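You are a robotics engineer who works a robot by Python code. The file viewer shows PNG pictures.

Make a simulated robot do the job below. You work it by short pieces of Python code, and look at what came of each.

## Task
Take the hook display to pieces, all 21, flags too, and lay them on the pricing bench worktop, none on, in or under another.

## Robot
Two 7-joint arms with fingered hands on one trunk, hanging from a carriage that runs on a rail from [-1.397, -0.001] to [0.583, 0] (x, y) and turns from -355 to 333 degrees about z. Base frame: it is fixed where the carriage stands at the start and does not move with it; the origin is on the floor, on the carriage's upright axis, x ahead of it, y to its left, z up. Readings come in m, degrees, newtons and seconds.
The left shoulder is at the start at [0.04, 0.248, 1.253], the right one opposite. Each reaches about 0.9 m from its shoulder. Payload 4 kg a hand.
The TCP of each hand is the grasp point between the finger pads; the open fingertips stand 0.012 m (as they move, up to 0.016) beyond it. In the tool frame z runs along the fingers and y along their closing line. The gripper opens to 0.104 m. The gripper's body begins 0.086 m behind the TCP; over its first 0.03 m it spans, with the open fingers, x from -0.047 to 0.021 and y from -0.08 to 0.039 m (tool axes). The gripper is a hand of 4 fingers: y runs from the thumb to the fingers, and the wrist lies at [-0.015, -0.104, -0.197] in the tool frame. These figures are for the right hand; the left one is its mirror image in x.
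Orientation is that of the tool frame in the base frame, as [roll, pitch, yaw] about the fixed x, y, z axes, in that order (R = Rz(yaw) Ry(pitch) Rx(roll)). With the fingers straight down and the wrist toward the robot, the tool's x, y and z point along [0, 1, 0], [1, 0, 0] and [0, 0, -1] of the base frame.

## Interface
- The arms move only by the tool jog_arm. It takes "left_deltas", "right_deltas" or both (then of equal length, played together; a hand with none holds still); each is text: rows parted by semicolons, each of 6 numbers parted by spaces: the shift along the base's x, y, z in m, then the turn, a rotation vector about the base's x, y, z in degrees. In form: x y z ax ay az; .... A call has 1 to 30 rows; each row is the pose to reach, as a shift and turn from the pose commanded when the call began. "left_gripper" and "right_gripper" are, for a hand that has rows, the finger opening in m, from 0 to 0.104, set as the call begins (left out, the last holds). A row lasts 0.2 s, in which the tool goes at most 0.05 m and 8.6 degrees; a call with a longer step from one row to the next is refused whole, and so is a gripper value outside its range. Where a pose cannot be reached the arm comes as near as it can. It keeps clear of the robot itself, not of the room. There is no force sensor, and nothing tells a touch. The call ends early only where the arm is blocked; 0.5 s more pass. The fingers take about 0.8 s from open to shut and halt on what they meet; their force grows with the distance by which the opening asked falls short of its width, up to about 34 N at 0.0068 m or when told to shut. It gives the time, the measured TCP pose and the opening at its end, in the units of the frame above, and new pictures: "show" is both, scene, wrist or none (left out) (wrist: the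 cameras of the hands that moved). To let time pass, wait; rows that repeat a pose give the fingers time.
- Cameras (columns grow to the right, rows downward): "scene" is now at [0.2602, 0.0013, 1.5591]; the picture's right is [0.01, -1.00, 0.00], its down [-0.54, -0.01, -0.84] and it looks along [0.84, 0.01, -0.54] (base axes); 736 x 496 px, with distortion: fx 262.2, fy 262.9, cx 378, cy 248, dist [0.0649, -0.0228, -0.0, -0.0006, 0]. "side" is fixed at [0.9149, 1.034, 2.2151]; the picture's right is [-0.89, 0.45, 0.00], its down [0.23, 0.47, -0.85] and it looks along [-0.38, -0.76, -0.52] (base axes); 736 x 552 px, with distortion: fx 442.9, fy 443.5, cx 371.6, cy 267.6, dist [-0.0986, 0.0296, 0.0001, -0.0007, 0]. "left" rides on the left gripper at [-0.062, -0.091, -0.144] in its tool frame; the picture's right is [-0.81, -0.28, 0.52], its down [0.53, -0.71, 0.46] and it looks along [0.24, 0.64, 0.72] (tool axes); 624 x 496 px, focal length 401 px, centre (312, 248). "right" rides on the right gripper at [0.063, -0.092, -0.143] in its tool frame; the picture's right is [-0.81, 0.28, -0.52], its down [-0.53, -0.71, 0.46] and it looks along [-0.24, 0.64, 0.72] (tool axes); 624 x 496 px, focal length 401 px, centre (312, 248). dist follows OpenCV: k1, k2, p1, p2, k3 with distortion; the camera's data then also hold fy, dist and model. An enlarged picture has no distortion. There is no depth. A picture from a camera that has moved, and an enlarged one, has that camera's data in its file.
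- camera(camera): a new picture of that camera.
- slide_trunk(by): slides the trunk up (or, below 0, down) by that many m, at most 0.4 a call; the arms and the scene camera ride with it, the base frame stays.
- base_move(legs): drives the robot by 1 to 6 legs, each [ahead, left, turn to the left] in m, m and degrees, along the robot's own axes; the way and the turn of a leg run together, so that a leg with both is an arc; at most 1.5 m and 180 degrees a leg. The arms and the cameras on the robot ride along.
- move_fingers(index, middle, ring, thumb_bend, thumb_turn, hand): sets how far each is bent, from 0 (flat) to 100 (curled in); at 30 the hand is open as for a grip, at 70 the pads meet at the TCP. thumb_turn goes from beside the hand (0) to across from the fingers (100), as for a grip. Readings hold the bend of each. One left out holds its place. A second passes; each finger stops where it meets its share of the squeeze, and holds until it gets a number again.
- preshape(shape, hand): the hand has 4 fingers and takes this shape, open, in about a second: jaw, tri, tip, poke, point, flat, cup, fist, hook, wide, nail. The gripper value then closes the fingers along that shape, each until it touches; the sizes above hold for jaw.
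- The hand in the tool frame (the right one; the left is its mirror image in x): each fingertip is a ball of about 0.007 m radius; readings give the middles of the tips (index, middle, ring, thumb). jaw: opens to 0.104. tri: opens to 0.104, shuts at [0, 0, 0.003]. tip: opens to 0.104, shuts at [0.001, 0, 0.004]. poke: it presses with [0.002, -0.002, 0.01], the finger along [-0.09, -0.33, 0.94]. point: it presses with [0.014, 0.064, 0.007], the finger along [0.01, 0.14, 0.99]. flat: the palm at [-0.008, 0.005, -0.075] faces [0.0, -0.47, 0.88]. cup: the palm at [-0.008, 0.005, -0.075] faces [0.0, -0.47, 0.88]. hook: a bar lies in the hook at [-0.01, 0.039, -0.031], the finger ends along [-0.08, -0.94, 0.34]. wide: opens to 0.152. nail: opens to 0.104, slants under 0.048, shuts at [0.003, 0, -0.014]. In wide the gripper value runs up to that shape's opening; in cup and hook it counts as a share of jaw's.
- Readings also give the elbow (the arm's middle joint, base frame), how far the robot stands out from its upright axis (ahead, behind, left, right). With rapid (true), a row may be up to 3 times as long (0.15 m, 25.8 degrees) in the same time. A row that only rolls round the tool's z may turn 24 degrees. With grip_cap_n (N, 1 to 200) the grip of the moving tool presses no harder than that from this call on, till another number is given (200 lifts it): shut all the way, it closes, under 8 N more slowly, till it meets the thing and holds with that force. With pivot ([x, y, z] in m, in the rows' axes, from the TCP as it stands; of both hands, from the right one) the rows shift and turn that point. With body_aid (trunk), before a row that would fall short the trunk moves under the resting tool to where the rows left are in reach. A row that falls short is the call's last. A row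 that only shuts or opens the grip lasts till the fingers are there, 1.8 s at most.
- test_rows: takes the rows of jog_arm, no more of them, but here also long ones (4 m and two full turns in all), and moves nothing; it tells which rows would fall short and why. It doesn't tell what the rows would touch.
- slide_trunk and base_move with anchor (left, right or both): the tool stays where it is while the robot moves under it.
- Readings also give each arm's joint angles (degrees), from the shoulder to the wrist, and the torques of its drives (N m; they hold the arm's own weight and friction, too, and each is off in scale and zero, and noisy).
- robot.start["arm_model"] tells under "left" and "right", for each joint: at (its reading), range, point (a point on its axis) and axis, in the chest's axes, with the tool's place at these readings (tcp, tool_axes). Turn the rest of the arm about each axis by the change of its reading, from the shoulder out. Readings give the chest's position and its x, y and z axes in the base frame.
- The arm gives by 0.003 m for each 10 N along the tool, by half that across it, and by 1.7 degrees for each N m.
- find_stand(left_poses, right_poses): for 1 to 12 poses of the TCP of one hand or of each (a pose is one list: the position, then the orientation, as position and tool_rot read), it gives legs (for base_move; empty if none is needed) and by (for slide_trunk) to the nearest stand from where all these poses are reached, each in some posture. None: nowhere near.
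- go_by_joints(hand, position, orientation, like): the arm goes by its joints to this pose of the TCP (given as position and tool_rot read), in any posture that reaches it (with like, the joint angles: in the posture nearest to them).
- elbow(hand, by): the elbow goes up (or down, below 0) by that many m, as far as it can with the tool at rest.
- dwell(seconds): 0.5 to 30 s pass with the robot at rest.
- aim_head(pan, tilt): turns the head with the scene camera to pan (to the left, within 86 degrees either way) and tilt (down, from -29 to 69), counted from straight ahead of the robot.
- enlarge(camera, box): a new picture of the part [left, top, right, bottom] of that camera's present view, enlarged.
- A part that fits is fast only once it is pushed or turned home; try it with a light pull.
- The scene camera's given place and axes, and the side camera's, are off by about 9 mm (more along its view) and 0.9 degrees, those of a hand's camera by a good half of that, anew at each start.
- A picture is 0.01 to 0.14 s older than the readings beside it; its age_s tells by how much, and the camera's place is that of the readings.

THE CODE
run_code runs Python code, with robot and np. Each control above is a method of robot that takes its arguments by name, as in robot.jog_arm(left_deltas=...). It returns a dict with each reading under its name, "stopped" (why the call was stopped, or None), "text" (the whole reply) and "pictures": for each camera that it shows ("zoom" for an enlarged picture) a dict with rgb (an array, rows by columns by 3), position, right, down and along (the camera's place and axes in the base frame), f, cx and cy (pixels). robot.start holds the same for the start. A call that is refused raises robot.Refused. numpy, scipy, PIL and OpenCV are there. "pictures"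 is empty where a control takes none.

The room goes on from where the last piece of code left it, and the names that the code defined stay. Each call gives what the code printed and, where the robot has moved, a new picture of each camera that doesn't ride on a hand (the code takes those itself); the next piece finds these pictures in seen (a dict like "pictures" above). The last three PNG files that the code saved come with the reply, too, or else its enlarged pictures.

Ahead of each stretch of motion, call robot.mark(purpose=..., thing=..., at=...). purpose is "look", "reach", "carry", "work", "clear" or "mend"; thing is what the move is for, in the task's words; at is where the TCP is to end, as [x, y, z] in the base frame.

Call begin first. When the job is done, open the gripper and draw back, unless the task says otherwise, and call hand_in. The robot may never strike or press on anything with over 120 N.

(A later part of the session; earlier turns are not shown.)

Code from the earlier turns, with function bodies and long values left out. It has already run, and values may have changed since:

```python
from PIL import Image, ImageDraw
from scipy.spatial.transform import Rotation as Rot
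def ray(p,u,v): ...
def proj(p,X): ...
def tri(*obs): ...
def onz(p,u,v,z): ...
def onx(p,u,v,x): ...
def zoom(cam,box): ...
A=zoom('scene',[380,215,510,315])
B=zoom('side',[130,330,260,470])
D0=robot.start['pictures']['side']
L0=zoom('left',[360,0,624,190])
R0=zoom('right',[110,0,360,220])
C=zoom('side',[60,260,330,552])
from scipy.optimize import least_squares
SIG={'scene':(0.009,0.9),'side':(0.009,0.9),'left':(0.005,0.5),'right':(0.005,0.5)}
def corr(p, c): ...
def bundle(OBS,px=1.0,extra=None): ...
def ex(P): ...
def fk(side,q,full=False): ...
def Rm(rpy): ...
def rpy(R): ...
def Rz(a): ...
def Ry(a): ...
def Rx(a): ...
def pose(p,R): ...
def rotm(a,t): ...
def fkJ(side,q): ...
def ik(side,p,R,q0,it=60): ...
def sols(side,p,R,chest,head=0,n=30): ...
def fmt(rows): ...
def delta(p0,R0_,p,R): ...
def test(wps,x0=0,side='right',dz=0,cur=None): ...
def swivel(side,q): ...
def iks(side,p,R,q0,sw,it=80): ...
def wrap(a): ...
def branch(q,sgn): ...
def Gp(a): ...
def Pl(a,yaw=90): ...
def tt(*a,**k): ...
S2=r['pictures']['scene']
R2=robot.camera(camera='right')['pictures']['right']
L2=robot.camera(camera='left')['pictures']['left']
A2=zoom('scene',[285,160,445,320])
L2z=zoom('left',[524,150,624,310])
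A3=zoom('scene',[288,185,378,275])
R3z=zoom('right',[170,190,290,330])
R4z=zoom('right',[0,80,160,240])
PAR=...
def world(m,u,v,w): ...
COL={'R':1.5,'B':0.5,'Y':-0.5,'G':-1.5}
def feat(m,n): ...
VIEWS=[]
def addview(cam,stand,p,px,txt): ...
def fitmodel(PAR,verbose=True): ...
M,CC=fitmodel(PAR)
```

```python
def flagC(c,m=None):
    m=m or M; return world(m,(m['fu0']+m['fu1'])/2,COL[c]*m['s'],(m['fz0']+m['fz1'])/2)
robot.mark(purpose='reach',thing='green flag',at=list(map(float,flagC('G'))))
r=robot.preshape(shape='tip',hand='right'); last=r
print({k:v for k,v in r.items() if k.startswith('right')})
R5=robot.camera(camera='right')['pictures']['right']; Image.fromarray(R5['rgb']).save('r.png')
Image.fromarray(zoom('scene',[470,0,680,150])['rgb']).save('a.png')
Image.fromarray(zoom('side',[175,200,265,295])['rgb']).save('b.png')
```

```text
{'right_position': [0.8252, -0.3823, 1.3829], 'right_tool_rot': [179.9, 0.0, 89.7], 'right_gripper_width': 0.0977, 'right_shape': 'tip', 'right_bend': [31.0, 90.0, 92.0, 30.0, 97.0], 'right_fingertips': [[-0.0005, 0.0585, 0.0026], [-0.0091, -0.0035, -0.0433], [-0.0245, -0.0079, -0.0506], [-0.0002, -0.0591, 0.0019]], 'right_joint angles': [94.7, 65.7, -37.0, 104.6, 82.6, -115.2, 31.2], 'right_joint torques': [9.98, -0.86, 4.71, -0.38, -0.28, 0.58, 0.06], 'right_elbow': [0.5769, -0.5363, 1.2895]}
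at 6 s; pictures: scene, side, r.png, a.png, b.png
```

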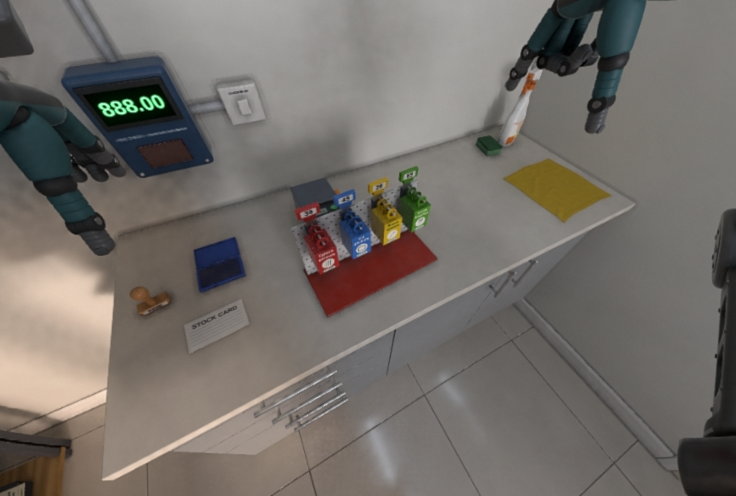

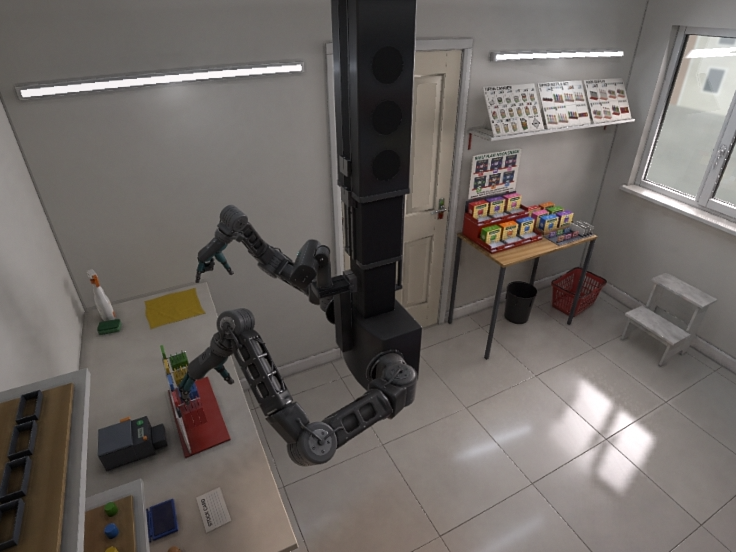

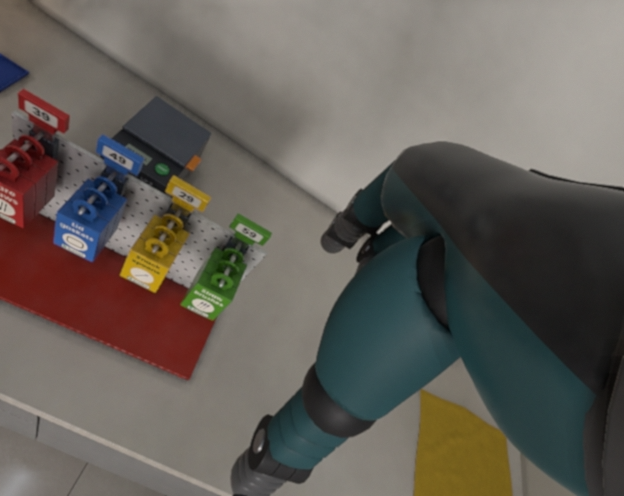

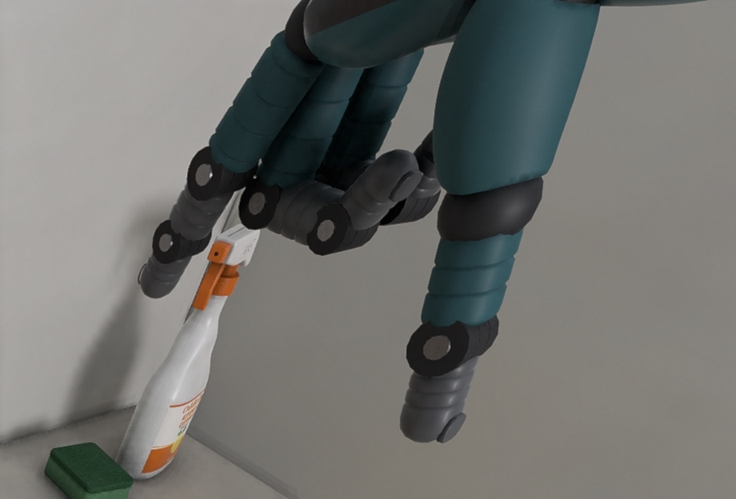

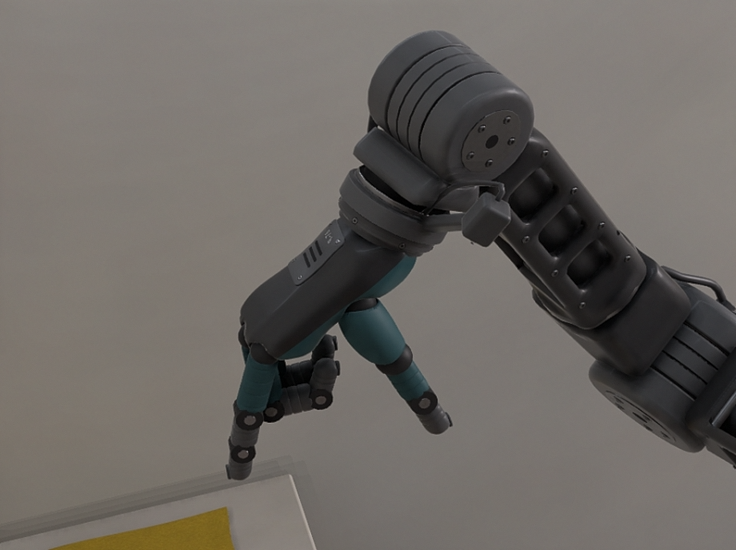

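```python
from scipy.spatial.transform import Slerp
ZT=0.900
def cur(side='right'): return np.array(last[side+'_position']),Rm(last[side+'_tool_rot'])
def plan(wps,side='right',start=None,win=0.4):
    # wps: (p,R,v[m/s]); returns absolute poses, one for each 0.2 s row
    p0,R0_=start or cur(side); P=[p0];Rs=[R0_];T=[0.]
    for w in wps:
        p,R,v=np.array(w[0],float),w[1],w[2]; om=w[3] if len(w)>3 else 40
        ang=np.degrees(Rot.from_matrix(R@Rs[-1].T).magnitude())
        T.append(T[-1]+max(np.linalg.norm(p-P[-1])/v,ang/om,0.02)); P.append(p); Rs.append(R)
    T=np.array(T);P=np.array(P); sl=Slerp(T,Rot.from_matrix(np.array(Rs)))
    n=int(np.ceil((T[-1]+win)/0.2-1e-6)); out=[]
    for t in np.linspace(0,T[-1]+win,n+1)[1:]:
        ts=np.clip(np.linspace(t-win,t,9),0,T[-1])
        out.append((np.array([np.interp(ts,T,P[:,i]).mean() for i in range(3)]),sl(ts).mean().as_matrix()))
    return out
def torows(path,side='right',start=None):
    p0,R0_=start or cur(side); return [delta(p0,R0_,p,R) for p,R in path]
def handS(w,shape):
    h=w/2+0.007; S=[(0,-h,.003,.0075),(0,-(h*.6+.02),-.02,.010),(0,-(h*.4+.022),-.05,.014),(0,-.035,-.075,.02),
      (0.003,h,.004,.0075),(0.004,h*.7+.019,-.016,.009),(0.006,h*.45+.034,-.036,.009),(0.009,.05,-.075,.012),(-.03,.05,-.075,.012),
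      (-.013,.01,-.105,.034),(-.013,-.045,-.12,.036),(-.015,-.068,-.15,.047),(-.015,-.104,-.197,.06),(.063,-.092,-.15,.028)]
    if shape=='tip': S+=[(-.011,0,-.025,.009),(-.027,0,-.031,.009),(-.011,.025,-.025,.009),(-.028,.025,-.031,.009)]
    else: S+=[(-.028,h,0,.0075),(-.011,h,.004,.0075),(-.03,h*.7+.019,-.02,.009),(-.03,h*.45+.034,-.04,.009)]
    return np.array(S)
STATE={c:dict(flag=True,n=3,hook=True) for c in COL}; PLACED={}
def boxes():
    m=M; Bx={}
    def db(n,u0,u1,v0,v1,w0,w1): Bx[n]=(world(m,(u0+u1)/2,(v0+v1)/2,(w0+w1)/2),Rz(m['yaw']),np.array([u1-u0,v1-v0,w1-w0])/2)
    db('board',0,.005,-.17,.17,m['pz'],m['bz']); db('base',m['pu0'],m['pu1'],-.174,.174,ZT,m['pz'])
    for c,k in COL.items():
        v=k*m['s']; s=STATE[c]
        db('sock'+c,-.012,0,v-.015,v+.015,m['sz0'],m['sz1'])
        if s['flag']: db('flag'+c,m['fu0'],m['fu1'],v-.0245,v+.0245,m['fz0'],m['fz1'])
        if s['hook']: db('rod'+c,m['ru1'],0,v-.003,v+.003,m['rz0']-.003,m['rz1']+.003); db('plate'+c,-.009,-.005,v-.011,v+.011,m['sz1'],m['fz0']+.005)
        if s['n']:
            db('pack'+c,m['ku1']-.02*s['n'],m['ku1'],v-.0245,v+.0245,m['kz0'],m['kz1']); db('ring'+c,m['ku1']-.02*s['n']+.008,m['ku1']-.008,v-.0135,v+.0135,m['kz1'],m['rz1']+.009)
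    Bx['table']=(np.array([1.125,-0.4,ZT-.3]),np.eye(3),np.array([.31,.77,.3]))
    Bx['printer']=(np.array([1.23,-0.19,ZT+.05]),np.eye(3),np.array([.11,.07,.05]))
    Bx.update(PLACED); return Bx
def clear(path,S,skip=(),show=4):
    Bx=boxes(); best={}
    for i,(p,R) in enumerate(path):
        X=S[:,:3]@R.T+p
        for n,(c,Q,h) in Bx.items():
            if n in skip: continue
            d=np.abs((X-c)@Q)-h; dd=np.linalg.norm(np.maximum(d,0),axis=1)+np.minimum(d.max(1),0)-S[:,3]; j=dd.argmin()
            if n not in best or dd[j]<best[n][0]: best[n]=(round(float(dd[j]),4),i,int(j))
    return sorted(best.items(),key=lambda a:a[1][0])[:show]
def check(path,side='right'):
    r=robot.test_rows(**{side+'_deltas':fmt(torows(path,side))}); return r.get(side+' hand would fall short','ok')
def rep(r,side='right'):
    print('t',r['t'],'stop',r['stopped'],'p',r[side+'_position'],'rot',r[side+'_tool_rot'],'w',r[side+'_gripper_width'],'q',r[side+'_joint angles'],'el',r[side+'_elbow'])
def run(path,side='right',grip=None,show='none',force=False,**kw):
    global last
    assert len(path)<=30,len(path)
    if not force:
        c=check(path,side); assert c=='ok',c
    a={side+'_deltas':fmt(torows(path,side))}
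    if grip is not None: a[side+'_gripper']=grip
    if show!='none': a['show']=show
    last=robot.jog_arm(**a,**kw); rep(last,side)
    e=np.array(last[side+'_position'])-path[-1][0]
    assert not last['stopped'],last['text']
    assert np.linalg.norm(e)<0.008,('off',e,last['text'])
    return last
def grip(w,side='right',**kw):
    global last
    last=robot.jog_arm(**{side+'_deltas':'0 0 0 0 0 0',side+'_gripper':w},**kw); rep(last,side); print('  tips',last[side+'_fingertips']); return last
def mark(purpose,thing,p): robot.mark(purpose=purpose,thing=thing,at=[round(float(v),4) for v in p])
def shot(cam,fn=None,box=None):
    p=zoom(cam,box) if box else robot.camera(camera=cam)['pictures'][cam]
    if fn: Image.fromarray(p['rgb']).save(fn)
    return p
YAW=M['yaw']; GF=Gp(40)
pg=flagC('G')-GF[:,2]*0.06
path=plan([(pg-GF[:,2]*0.05,GF,0.22),(pg,GF,0.12)])
print(len(path),clear(path,handS(0.075,'tip')))
mark('reach','green flag',flagC('G'))
run(path,grip=0.072)
print(last['right_fingertips'])
W1=shot('right','r.png')
```

```text
17 [('flagY', (0.0423, 16, 0)), ('flagG', (0.0423, 16, 4)), ('ringG', (0.0544, 16, 15)), ('ringY', (0.0567, 16, 0))]
t 10.0 stop None p [1.0084, -0.3698, 1.1689] rot [179.8, -49.7, 3.4] w 0.0711 q [67.2, 60.6, -58.5, 115.2, 24.5, -99.3, 141.1] el [0.6013, -0.5182, 1.1992]
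[[-0.0002, 0.0429, 0.0038], [-0.0086, -0.0037, -0.0468], [-0.0252, -0.0075, -0.0544], [-0.0003, -0.0429, 0.0026]]
at 10 s; pictures: scene, side, r.png
```

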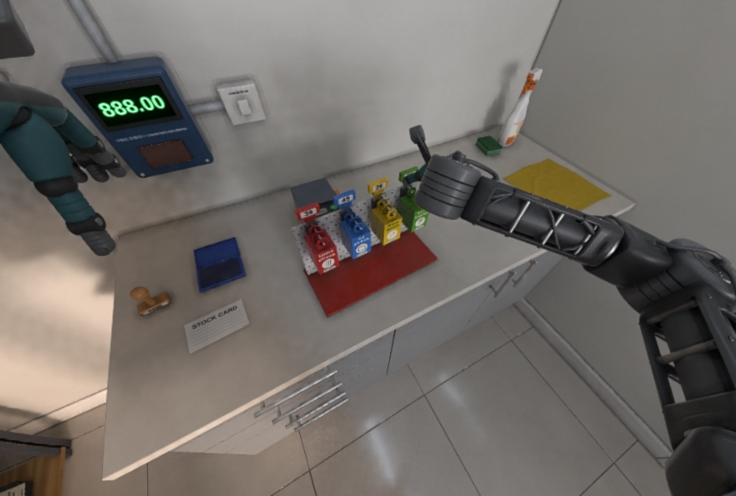

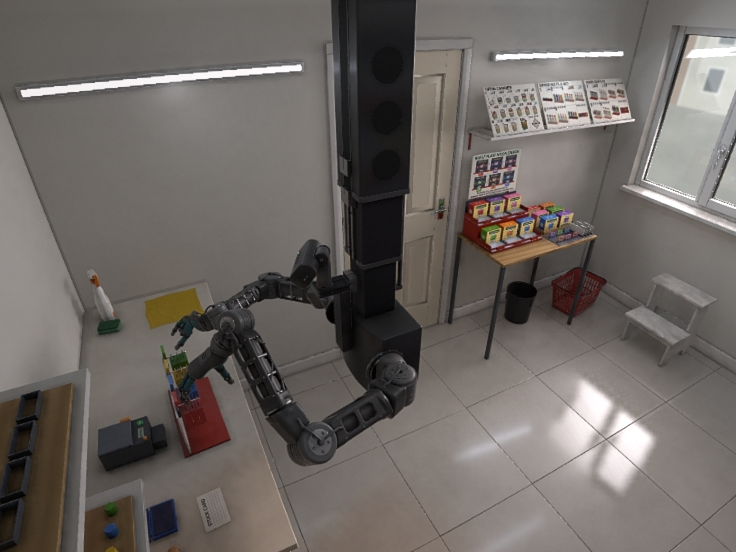

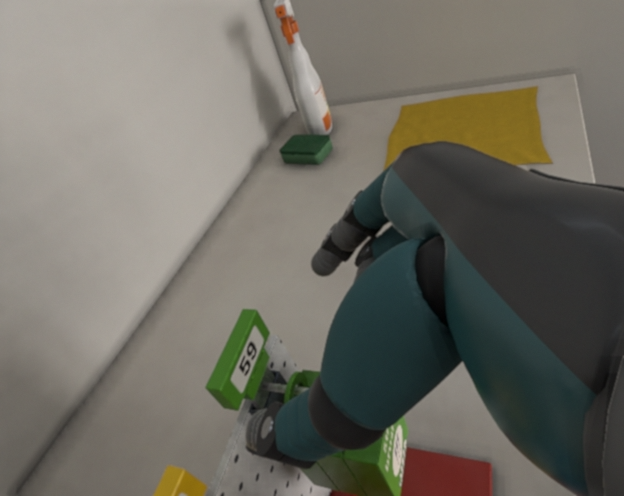

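```python
def overlay(p,cam,pts,fn,labels=None):
    im=Image.fromarray(p['rgb']).convert('RGB'); d=ImageDraw.Draw(im); q=corr(p,CC[cam])
    for i,uv in enumerate(np.atleast_2d(proj(q,np.array(pts)))):
        d.ellipse([uv[0]-2,uv[1]-2,uv[0]+2,uv[1]+2],outline=(255,0,255))
    im.save(fn)
def tipsW(side='right'):
    p,R=cur(side); return np.array(last[side+'_fingertips'])@R.T+p
def flagpts(c): return [feat(M,'flag.%s.%s'%(c,a+b+d)) for a in 'TB' for b in 'FB' for d in 'LR']
W1z=shot('right',box=[140,230,400,496])
overlay(W1z,'right',flagpts('G')+flagpts('Y')+list(tipsW()[[0,3]])+[feat(M,'board.TR'),feat(M,'rod.G.root')],'a.png')
W1y=shot('right','b.png',box=[190,295,320,425])
D1z=shot('side',box=[150,305,230,385]); overlay(D1z,'side',flagpts('G')+list(tipsW()[[0,3]]),'c.png')
TIP1=tipsW().copy()
```

```text
at 10 s; pictures: a.png, b.png, c.png
```

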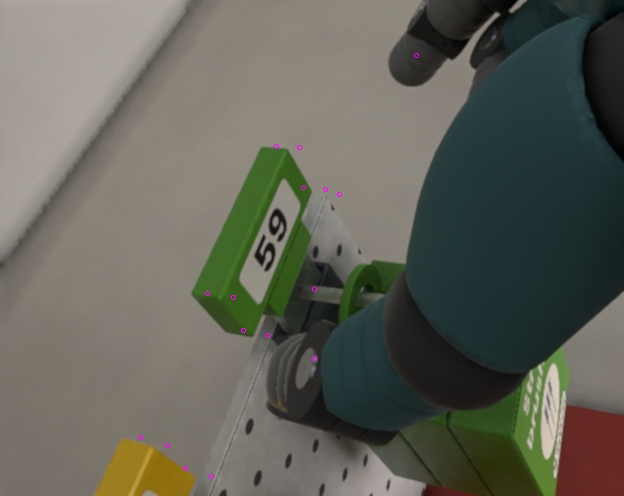

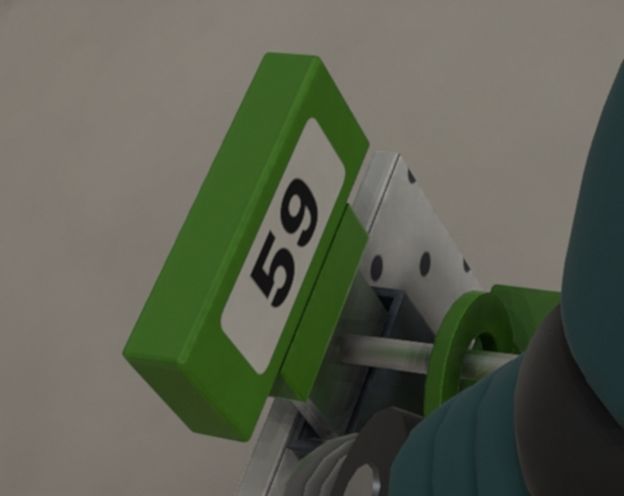

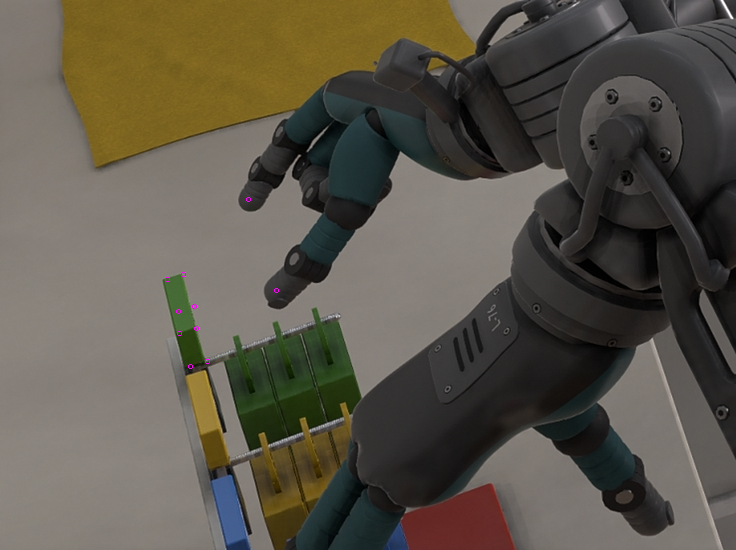

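```python
FIX={'i1':TIP1[0],'t1':TIP1[3]}
_feat=feat
def feat(m,n): return FIX[n] if n in FIX else _feat(m,n)
addview('right',1,W1y,3,'flag.G.TBR 265 52;flag.G.TFR 319 56;flag.G.BFR 371 145;flag.G.TBL 122 353;flag.G.TFL 184 363;flag.G.BFL 248 442;flag.G.BBL 191 432;rod.G.root 345 349;board.TR 398 153')
addview('right',1,W1z,3,'i1 414 61;flag.Y.TBR 123 439;flag.Y.TFR 151 446;flag.Y.BFR 195 477')
addview('right',1,W1,1,'pack.G.BFR 407 425;base.FR 491 463')
addview('side',1,D1z,2,'i1 250 199;t1 277 293;rod.G.tip 339 316;flag.G.TBR 162 279;flag.G.TFR 181 275;flag.G.TBL 177 335;pack.G.TFR 339 320')
M,CC=fitmodel(M)
print({c:flagC(c) for c in COL})
overlay(W1z,'right',flagpts('G')+flagpts('Y')+list(TIP1[[0,3]])+[feat(M,'board.TR'),feat(M,'rod.G.root')],'a.png')
```

```text
{'ox': 1.0584, 'oy': -0.2387, 'yaw': 3.3209, 's': 0.0859, 'bw': 0.1694, 'bz': 1.0942, 'pz': 0.91, 'pu0': -0.1355, 'pu1': 0.0216, 'pw': 0.1735, 'fw': 0.0245, 'fu0': -0.012, 'fu1': -0.0033, 'fz0': 1.1229, 'fz1': 1.1456, 'ru1': -0.0802, 'rz1': 1.1041, 'ru0': -0.0083, 'rz0': 1.101, 'kw': 0.0244, 'ku0': -0.08, 'ku1': -0.0196, 'kz0': 1.0081, 'kz1': 1.0814, 'kzb': 1.0795, 'ku0b': -0.0798, 'sw': 0.0142, 'su': -0.011, 'sz1': 1.0933, 'sz0': 1.0647}
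sd {'ox': 0.0011, 'oy': 0.001, 'yaw': 0.1556, 'pz': 0.002, 'fz1': 0.0015} [-0.0002 -0.0001  0.0035]
scene [0.0055 0.0009 0.006 ] [ 0.2734  0.6947 -1.0678]
side [ 0.0017 -0.0014  0.0018] [ 0.1021  0.0317 -0.1453]
left [-0.002  -0.0005  0.0084] [ 0.1461  0.0359 -0.0886]
right [ 0.0063 -0.0011 -0.0032] [ 0.3152 -0.4967  0.2907]
scene 0 rms 1.2 [('rod.G.tip', [5.0, 1.0])]
side 0 rms 1.1 []
left 0 rms 2.0 [('rod.B.tip', [4.0, -2.0]), ('pack.R.TFL', [-3.0, 7.0])]
right 0 rms 0.9 []
scene 1 rms 0.9 []
scene 1 rms 1.2 []
right 1 rms 1.3 []
right 1 rms 0.8 []
right 1 rms 0.8 []
left 1 rms 1.6 []
right 1 rms 2.6 [('flag.G.TFL', [-8.0, 0.0])]
right 1 rms 1.1 []
right 1 rms 1.6 [('pack.G.BFR', [1.0, 3.0])]
side 1 rms 1.0 []
{'R': array([ 1.0433, -0.1104,  1.1342]), 'B': array([ 1.0483, -0.1962,  1.1342]), 'Y': array([ 1.0533, -0.282 ,  1.1342]), 'G': array([ 1.0582, -0.3678,  1.1342])}
at 10 s; pictures: a.png
```

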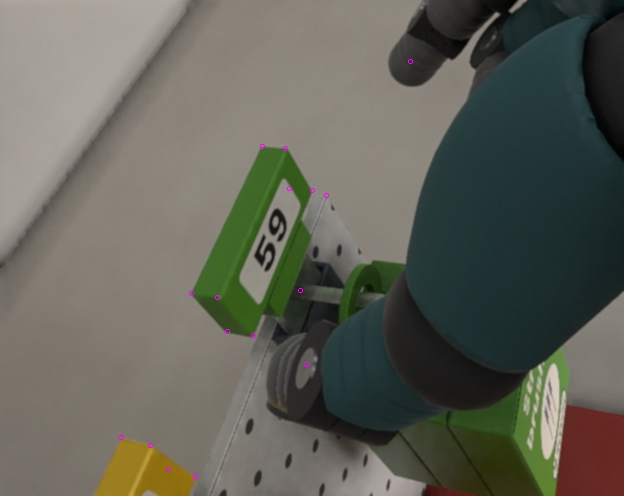

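```python
YAW=M['yaw']; GF=Gp(40); U=Rz(YAW)[:,0]; V=Rz(YAW)[:,1]; Z=np.array([0,0,1.])
def flagTCP(c): return flagC(c)-GF[:,2]*0.0036-U*0.0005
pt=flagTCP('G')
path=plan([(pt,GF,0.07)])
print(clear(path,handS(0.072,'tip')))
run(path)
W2=shot('right','a.png',box=[200,220,420,440])
grip(0.0,grip_cap_n=8)
W3=shot('right','b.png',box=[200,220,420,440])
D2=shot('side','c.png',box=[150,325,210,385])
```

```text
[('flagY', (0.0109, 5, 0)), ('flagG', (0.011, 6, 0)), ('ringG', (0.0137, 6, 15)), ('rodG', (0.0197, 6, 15))]
t 11.8 stop None p [1.0575, -0.3701, 1.1383] rot [-180.0, -50.4, 3.2] w 0.0711 q [65.8, 54.7, -60.1, 105.0, 19.7, -93.4, 140.8] el [0.6237, -0.4984, 1.1817]
t 13.3 stop None p [1.0574, -0.3704, 1.1386] rot [-180.0, -50.4, 3.2] w 0.0468 q [65.8, 54.7, -60.1, 105.0, 19.7, -93.4, 140.8] el [0.6237, -0.4984, 1.1817]
  tips [[-0.0004, 0.0294, 0.0042], [-0.0083, -0.0035, -0.0474], [-0.0243, -0.0069, -0.0568], [-0.0002, -0.0316, 0.0022]]
at 13 s; pictures: scene, side, a.png, b.png, c.png
```

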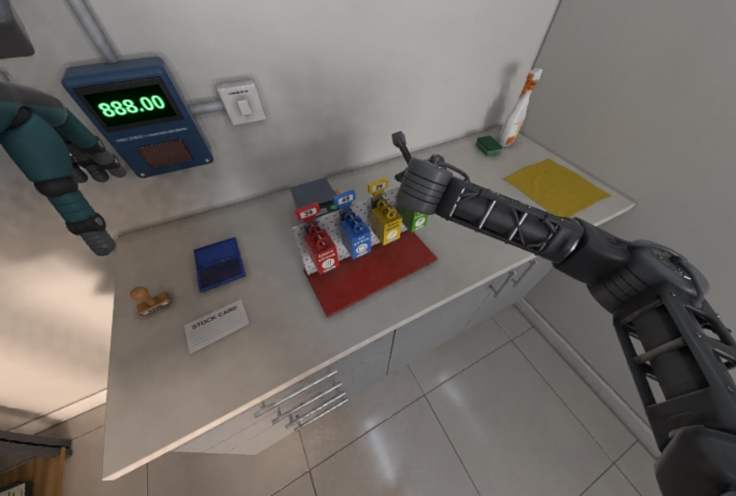

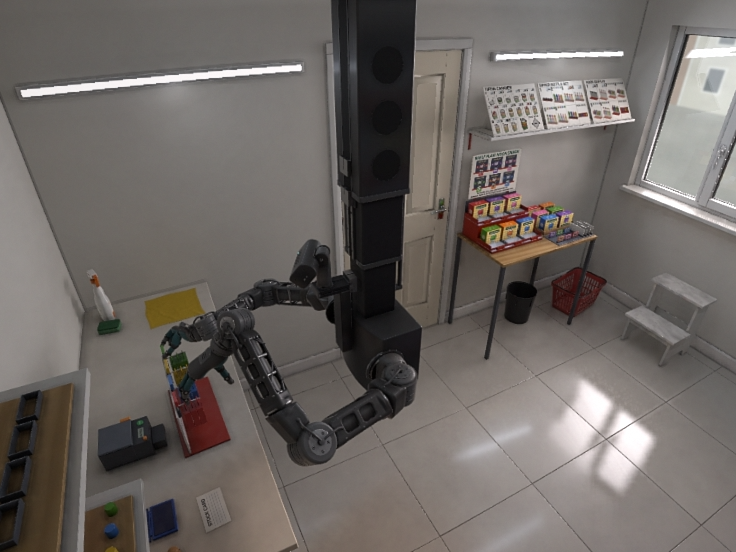

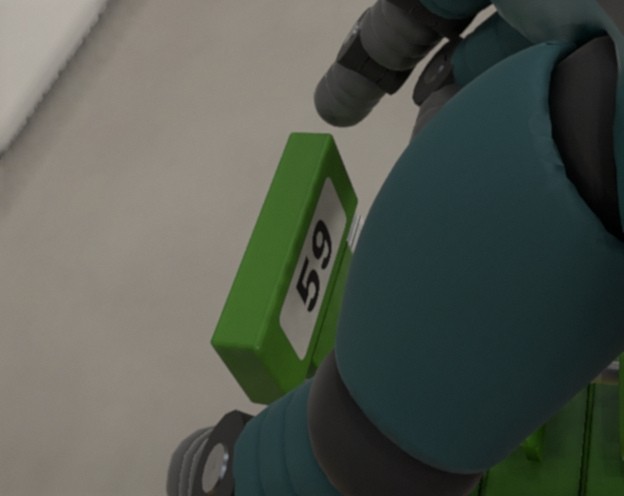

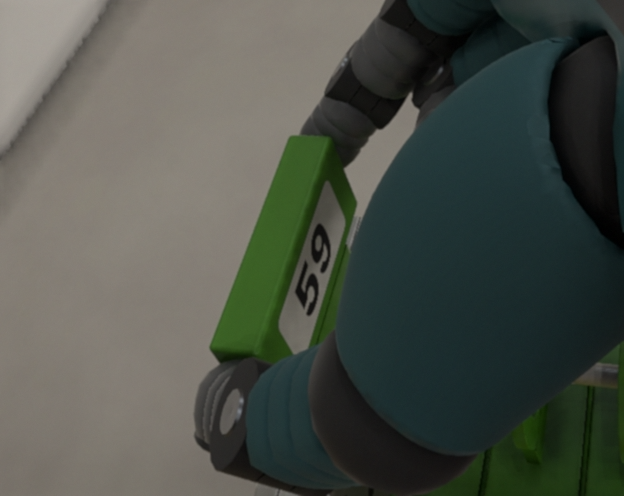

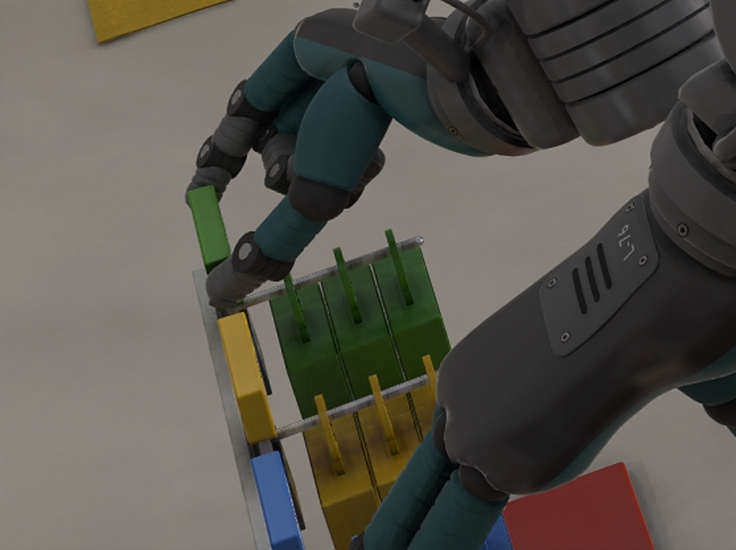

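```python
# track the commanded pose from here on
CMD={'right':(np.array(last['right_position'])+[-0.0008,0.001,-0.0008],Gp(39.9))}; ERR=[]
def cur(side='right'): return CMD[side] if side in CMD else meas(side)
def meas(side='right'): return np.array(last[side+'_position']),Rm(last[side+'_tool_rot'])
def tipsW(side='right'):
    p,R=meas(side); return np.array(last[side+'_fingertips'])@R.T+p
def run(path,side='right',grip=None,show='none',force=False,**kw):
    global last
    assert len(path)<=30,len(path)
    if not force:
        c=check(path,side); assert c=='ok',c
    a={side+'_deltas':fmt(torows(path,side))}
    if grip is not None: a[side+'_gripper']=grip
    if show!='none': a['show']=show
    last=robot.jog_arm(**a,**kw); rep(last,side); CMD[side]=path[-1]
    p,R=meas(side); e=delta(*path[-1],p,R); ERR.append(e); print('   err mm',(e[:3]*1000).round(1),'deg',e[3:].round(1))
    if last['stopped'] or np.linalg.norm(e[:3])>0.008:
        CMD[side]=meas(side); raise RuntimeError(last['text'])
    return last
p,R=cur()
mark('work','green flag',p+Z*0.018)
run(plan([(p+Z*0.018,R,0.03)]))
W4=shot('right','b.png',box=[200,220,420,496])
D3=shot('side','c.png',box=[150,325,210,385])
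```

```text
t 14.7 stop None p [1.0564, -0.3684, 1.1573] rot [-180.0, -50.4, 3.2] w 0.0435 q [67.2, 54.2, -59.0, 104.8, 20.6, -94.7, 139.1] el [0.6298, -0.494, 1.1847]
   err mm [-0.2  1.   1.5] deg [ 0.  -0.3 -0.1]
at 15 s; pictures: scene, side, b.png, c.png
```

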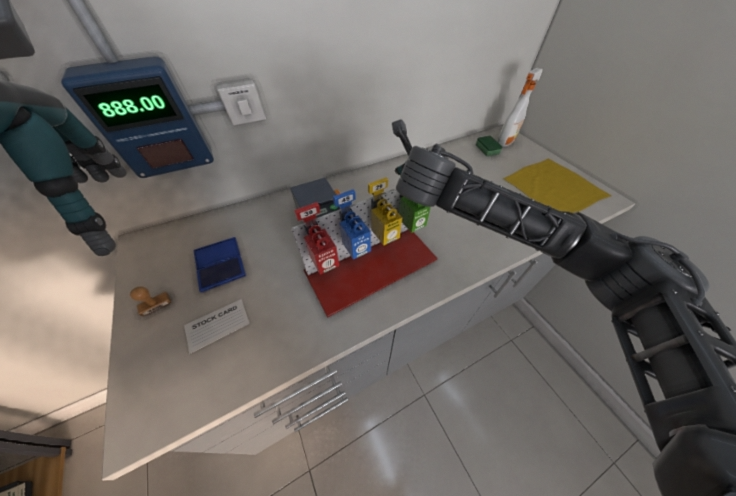

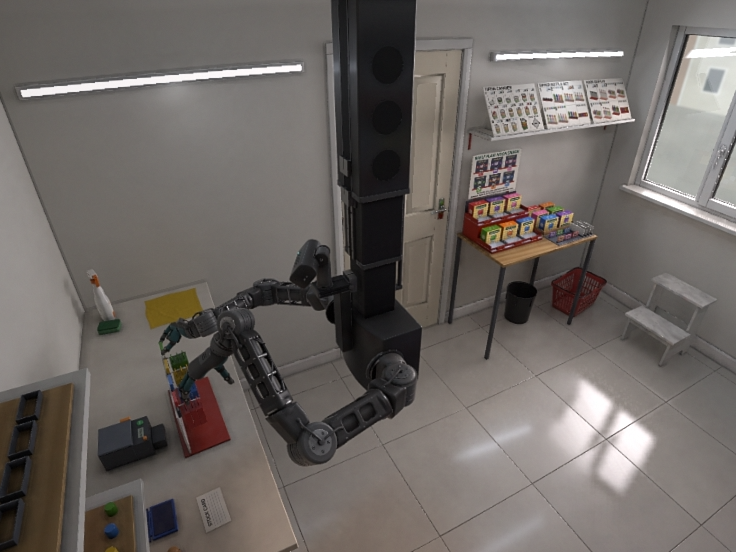

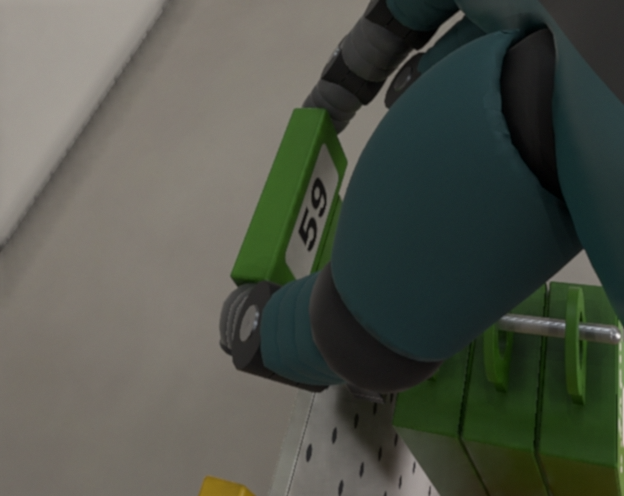

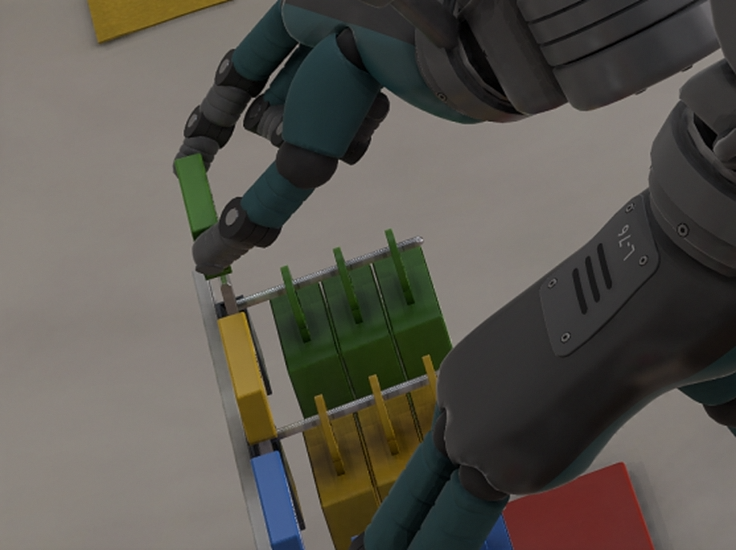

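```python
print(last['right_fingertips'],last['right_bend'])
# flag pose in the hand from the wrist picture
q=corr(W4,CC['right']); p,R=meas()
obs={'TBR':(294,109),'TFR':(326,110),'BFR':(347,164),'TBL':(230,277)}
def fl(x,c):
    loc=np.array([(-1 if c[1]=='F' else 1)*.0044,(1 if c[2]=='L' else -1)*.0245,(1 if c[0]=='T' else -1)*.0113])
    return x[:3]+Rot.from_rotvec(x[3:]).as_matrix()@Rz(YAW)@loc
c0=p+GF[:,2]*0.0036
s=least_squares(lambda x:np.r_[np.concatenate([proj(q,fl(x,c))-uv for c,uv in obs.items()])/2,(x[:3]-c0)/.003,x[3:]/.1],np.r_[c0,0,0,0])
print('flag centre rel TCP (u,v,w)',Rz(YAW).T@(s.x[:3]-p),np.degrees(s.x[3:]),s.fun.round(1))
print('tips rel TCP',(tipsW()-p)@Rz(YAW))
cs=lambda p,c:corr(p,CC[c])
Z1=shot('scene','a.png',box=[170,285,260,365]); Z2=shot('side','b.png',box=[185,480,245,540])
```

```text
[[-0.0004, 0.0294, 0.0042], [-0.0091, -0.0022, -0.0585], [-0.0253, -0.0032, -0.0658], [0.0006, -0.0307, 0.0026]] [52.0, 100.0, 100.0, 53.0, 100.0]
flag centre rel TCP (u,v,w) [ 0.0031  0.0046 -0.0035] [ 0.9114 -1.2343  0.6009] [ 0.4  0.2 -0.3  0.2  0.  -0.4  0.  -0.2  0.   1.5 -0.4  0.2 -0.2  0.1]
tips rel TCP [[ 0.0029 -0.0294 -0.003 ]
 [-0.0509  0.0023  0.0303]
 [-0.0668  0.0033  0.0224]
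 [ 0.0025  0.0307 -0.0012]]
at 15 s; pictures: a.png, b.png
```

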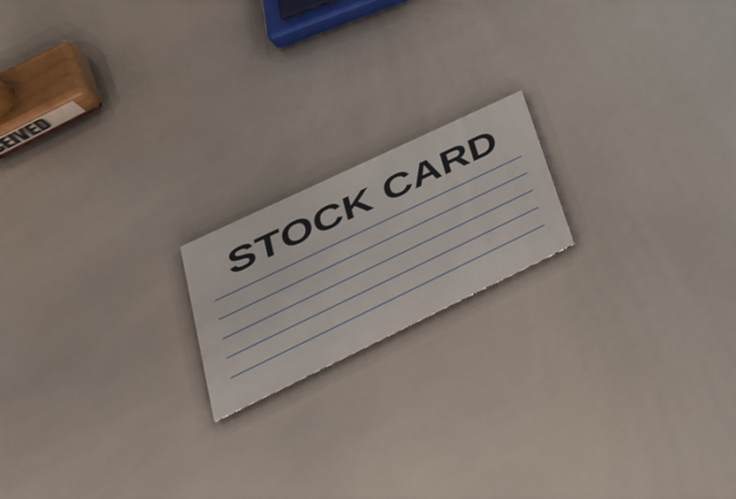

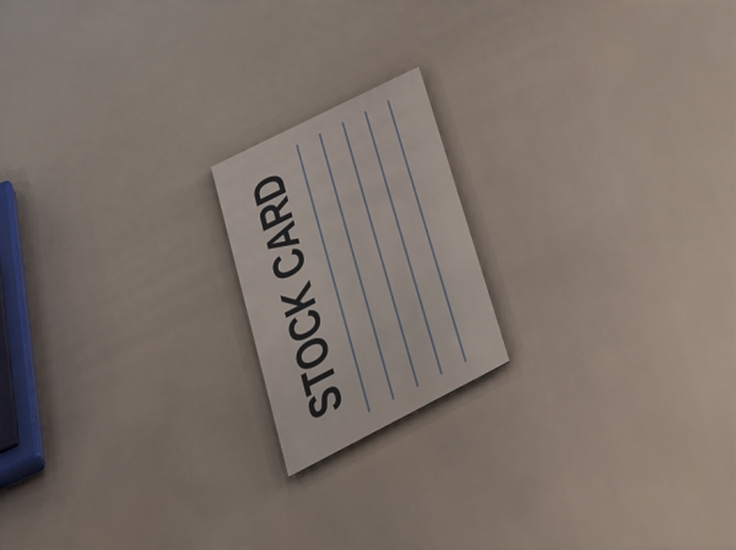

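```python
for a,b,l in [((522,91),(211,167),(442,351)),((574,244),(419,67),(473,400)),((215,422),(510,361),(391,449)),((180,247),(288,477),(366,398))]:
    print(tri((cs(Z1,'scene'),*a),(cs(Z2,'side'),*b)),tri((cs(Z1,'scene'),*a),(cs(Z2,'side'),*b),(cs(L2,'left'),*l)))
print('bench corner',tri((cs(S2,'scene'),103,476),(cs(C,'side'),562,518)))
print('bench far corner',tri((cs(S2,'scene'),635,203),(cs(C,'side'),404,38),(cs(W1,'right'),576,73)))
print('cloth',tri((cs(S2,'scene'),564,221),(cs(C,'side'),402,96),(cs(W1,'right'),552,163)))
print('edge',[onz(cs(S2,'scene'),u,v,0.902) for u,v in [(325,362),(395,326),(500,273)]])
def place_path(pp,Rp,lift=0.012,back=0.05,h=0.06):
    p,R=cur()
    return plan([(p+Z*lift-U*0.005,R,0.12),(p+Z*(lift+0.005)-U*back,R,0.2),(np.array([0.90,pp[1]*.5+p[1]*.5,1.12]),Slerp([0,1],Rot.from_matrix([R,Rp]))(0.5).as_matrix(),0.22),(pp+Z*h,Rp,0.22),(pp+Z*0.012,Rp,0.1),(pp,Rp,0.04)])
STATE['G']['flag']=False
Rp=Pl(40); pp=np.array([0.865,-0.30,0.912])
path=place_path(pp,Rp); print(len(path),check(path),clear(path,handS(0.047,'tip'),show=6))
```

```text
(array([1.059, 0.101, 0.905]), [0.0006, 0.0006]) (array([1.0588, 0.1002, 0.9043]), [0.0012, 0.0006, 0.0012])
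(array([0.9834, 0.0956, 0.9054]), [0.0007, 0.0007]) (array([0.9839, 0.0953, 0.9051]), [0.0003, 0.0012, 0.0009])
(array([0.974 , 0.2214, 0.905 ]), [0.001, 0.001]) (array([0.9745, 0.2211, 0.9046]), [0.0007, 0.0014, 0.0009])
(array([1.0499, 0.2272, 0.9052]), [0.0009, 0.0009]) (array([1.0496, 0.2273, 0.9053]), [0.0011, 0.0007, 0.0004])
bench corner (array([0.821 , 0.368 , 0.9005]), [0.0035, 0.0035])
bench far corner (array([ 0.8233, -1.1617,  0.9062]), [0.002, 0.0038, 0.0024])
cloth (array([ 0.8731, -0.8699,  0.906 ]), [0.0024, 0.0015, 0.0015])
edge [array([ 0.8198, -0.0316,  0.902 ]), array([ 0.8184, -0.2103,  0.902 ]), array([ 0.8172, -0.5497,  0.902 ])]
23 ok [('table', (-0.0005, 22, 4)), ('base', (0.0142, 22, 5)), ('flagY', (0.0274, 0, 0)), ('plateG', (0.0282, 0, 0)), ('ringG', (0.0376, 0, 15)), ('rodG', (0.0398, 6, 4))]
at 15 s; pictures: scene, side
```

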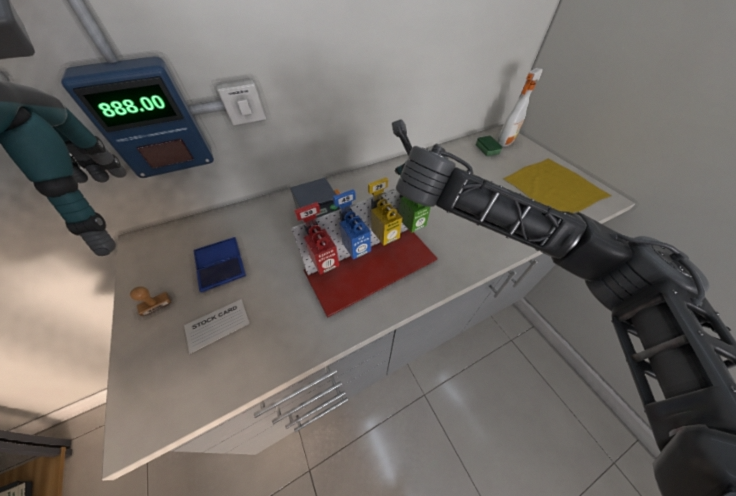

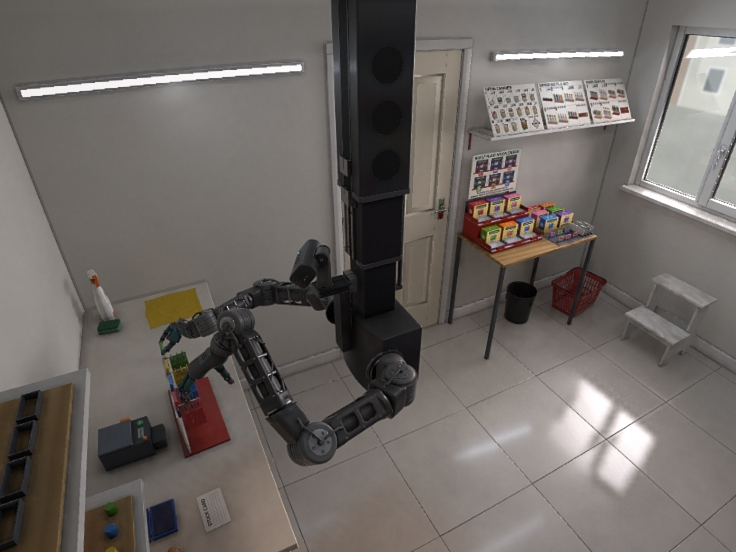

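```python
ZT=0.904
pp=np.array([0.872,-0.30,ZT+0.0105]); Rp=Pl(40)
path=place_path(pp,Rp); print(len(path),clear(path,handS(0.047,'tip')))
mark('carry','green flag',pp)
run(path)
W5=shot('right','a.png')
uv=proj(cs(S2,'scene'),pp); shot('scene','b.png',box=[uv[0]-50,uv[1]-50,uv[0]+50,uv[1]+50])
uv=proj(cs(D0,'side'),pp); shot('side','c.png',box=[uv[0]-40,uv[1]-40,uv[0]+40,uv[1]+40])
print(tipsW(),last['right_joint torques'])
```

```text
23 [('table', (-0.002, 22, 4)), ('base', (0.0103, 22, 5)), ('flagY', (0.0274, 0, 0)), ('plateG', (0.0282, 0, 0))]
t 19.6 stop None p [0.8719, -0.3004, 0.9146] rot [179.8, 39.7, 89.9] w 0.0435 q [63.4, 54.6, -90.9, 121.3, 15.9, -98.1, 56.7] el [0.6208, -0.4961, 1.1553]
   err mm [-0.1 -0.4  0.1] deg [ 0.3 -0.2  0. ]
[[ 0.9013 -0.3034  0.9117]
 [ 0.8695 -0.27    0.9654]
 [ 0.8685 -0.2778  0.9814]
 [ 0.8412 -0.3016  0.9121]] [11.63, 2.76, 6.68, 3.22, -0.86, -0.24, 0.12]
at 20 s; pictures: scene, side, a.png, b.png, c.png
```

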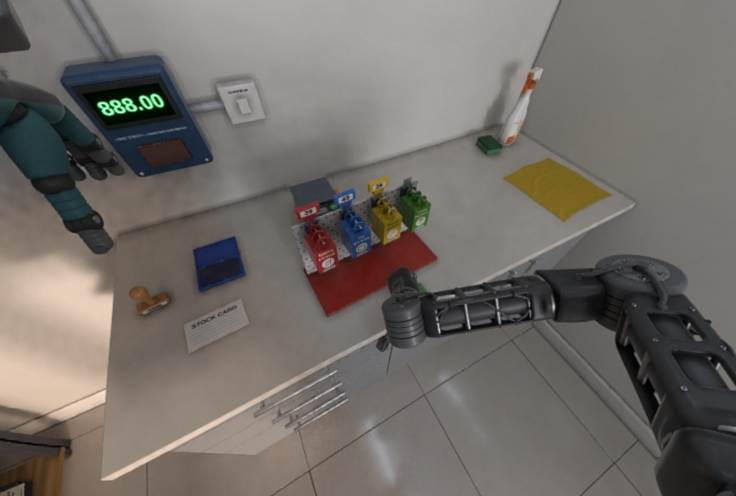

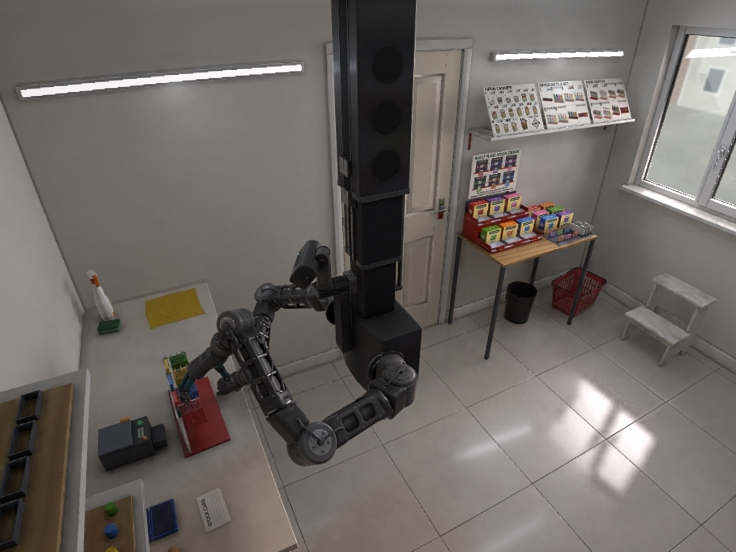

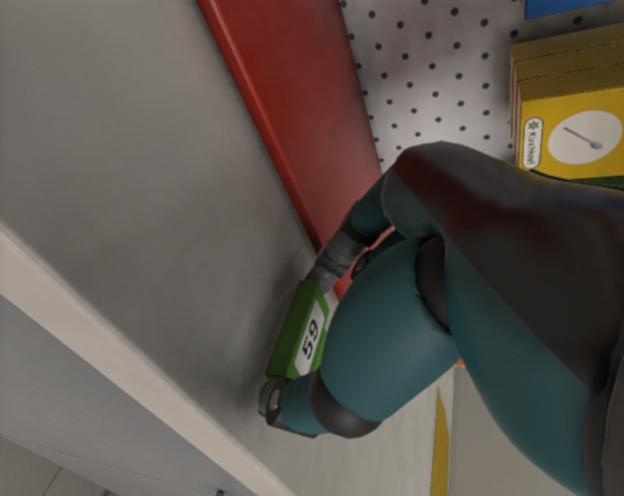

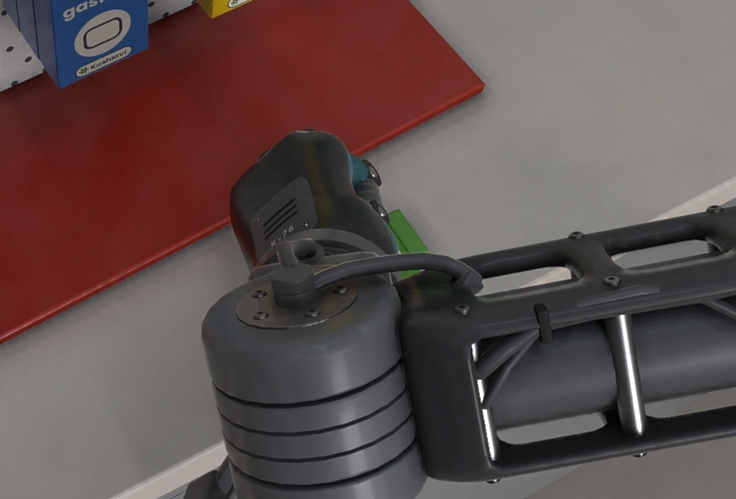

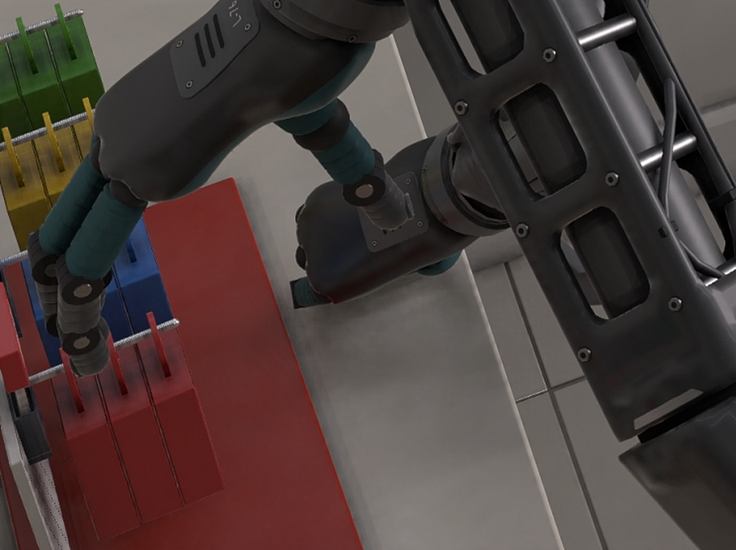

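```python
def mid(Ra,Rb,t): return Slerp([0,1],Rot.from_matrix([Ra,Rb]))(t).as_matrix()
def addplaced(n,c,half,R=np.eye(3)): PLACED[n]=(np.array(c,float),R,np.array(half,float))
def to_flag(c):
    p,R=cur(); pt=flagTCP(c)
    return plan([(p+Z*0.05,R,0.15),(np.array([0.895,p[1]*.5+pt[1]*.5,1.11]),mid(R,GF,0.55),0.22),(pt-GF[:,2]*0.075,GF,0.22),(pt-GF[:,2]*0.025,GF,0.12),(pt,GF,0.06)])
mark('clear','green flag',cur()[0])
grip(0.062)
addplaced('gflag',[0.872,-0.308,ZT+.0045],[.0245,.017,.0045])
path=to_flag('Y'); print(len(path),clear(path[3:],handS(0.07,'tip'),show=6))
mark('reach','yellow flag',flagTCP('Y'))
run(path,grip=0.068)
W=shot('right','a.png',box=[200,220,420,440])
uv=proj(cs(S2,'scene'),pp); shot('scene','b.png',box=[uv[0]-50,uv[1]-50,uv[0]+50,uv[1]+50])
```

```text
t 20.9 stop None p [0.8718, -0.3003, 0.9149] rot [179.8, 39.6, 89.8] w 0.0649 q [63.4, 54.6, -90.9, 121.4, 16.0, -98.1, 56.7] el [0.6208, -0.4961, 1.1553]
  tips [[0.0002, 0.0377, 0.0045], [-0.0085, -0.004, -0.0479], [-0.0254, -0.0063, -0.0565], [0.0004, -0.0394, 0.0027]]
23 [('flagY', (0.01, 19, 0)), ('flagB', (0.0119, 18, 0)), ('ringY', (0.0137, 19, 15)), ('rodY', (0.0197, 19, 15)), ('plateY', (0.0235, 19, 14)), ('plateB', (0.0261, 19, 0))]
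t 25.9 stop None p [1.0507, -0.281, 1.137] rot [-179.8, -50.4, 3.3] w 0.0694 q [64.5, 42.7, -59.2, 105.7, 13.5, -104.0, 142.1] el [0.6662, -0.4501, 1.1562]
   err mm [0.7 1.2 0.4] deg [ 0.2 -0.4  0.1]
at 26 s; pictures: scene, side, a.png, b.png
```

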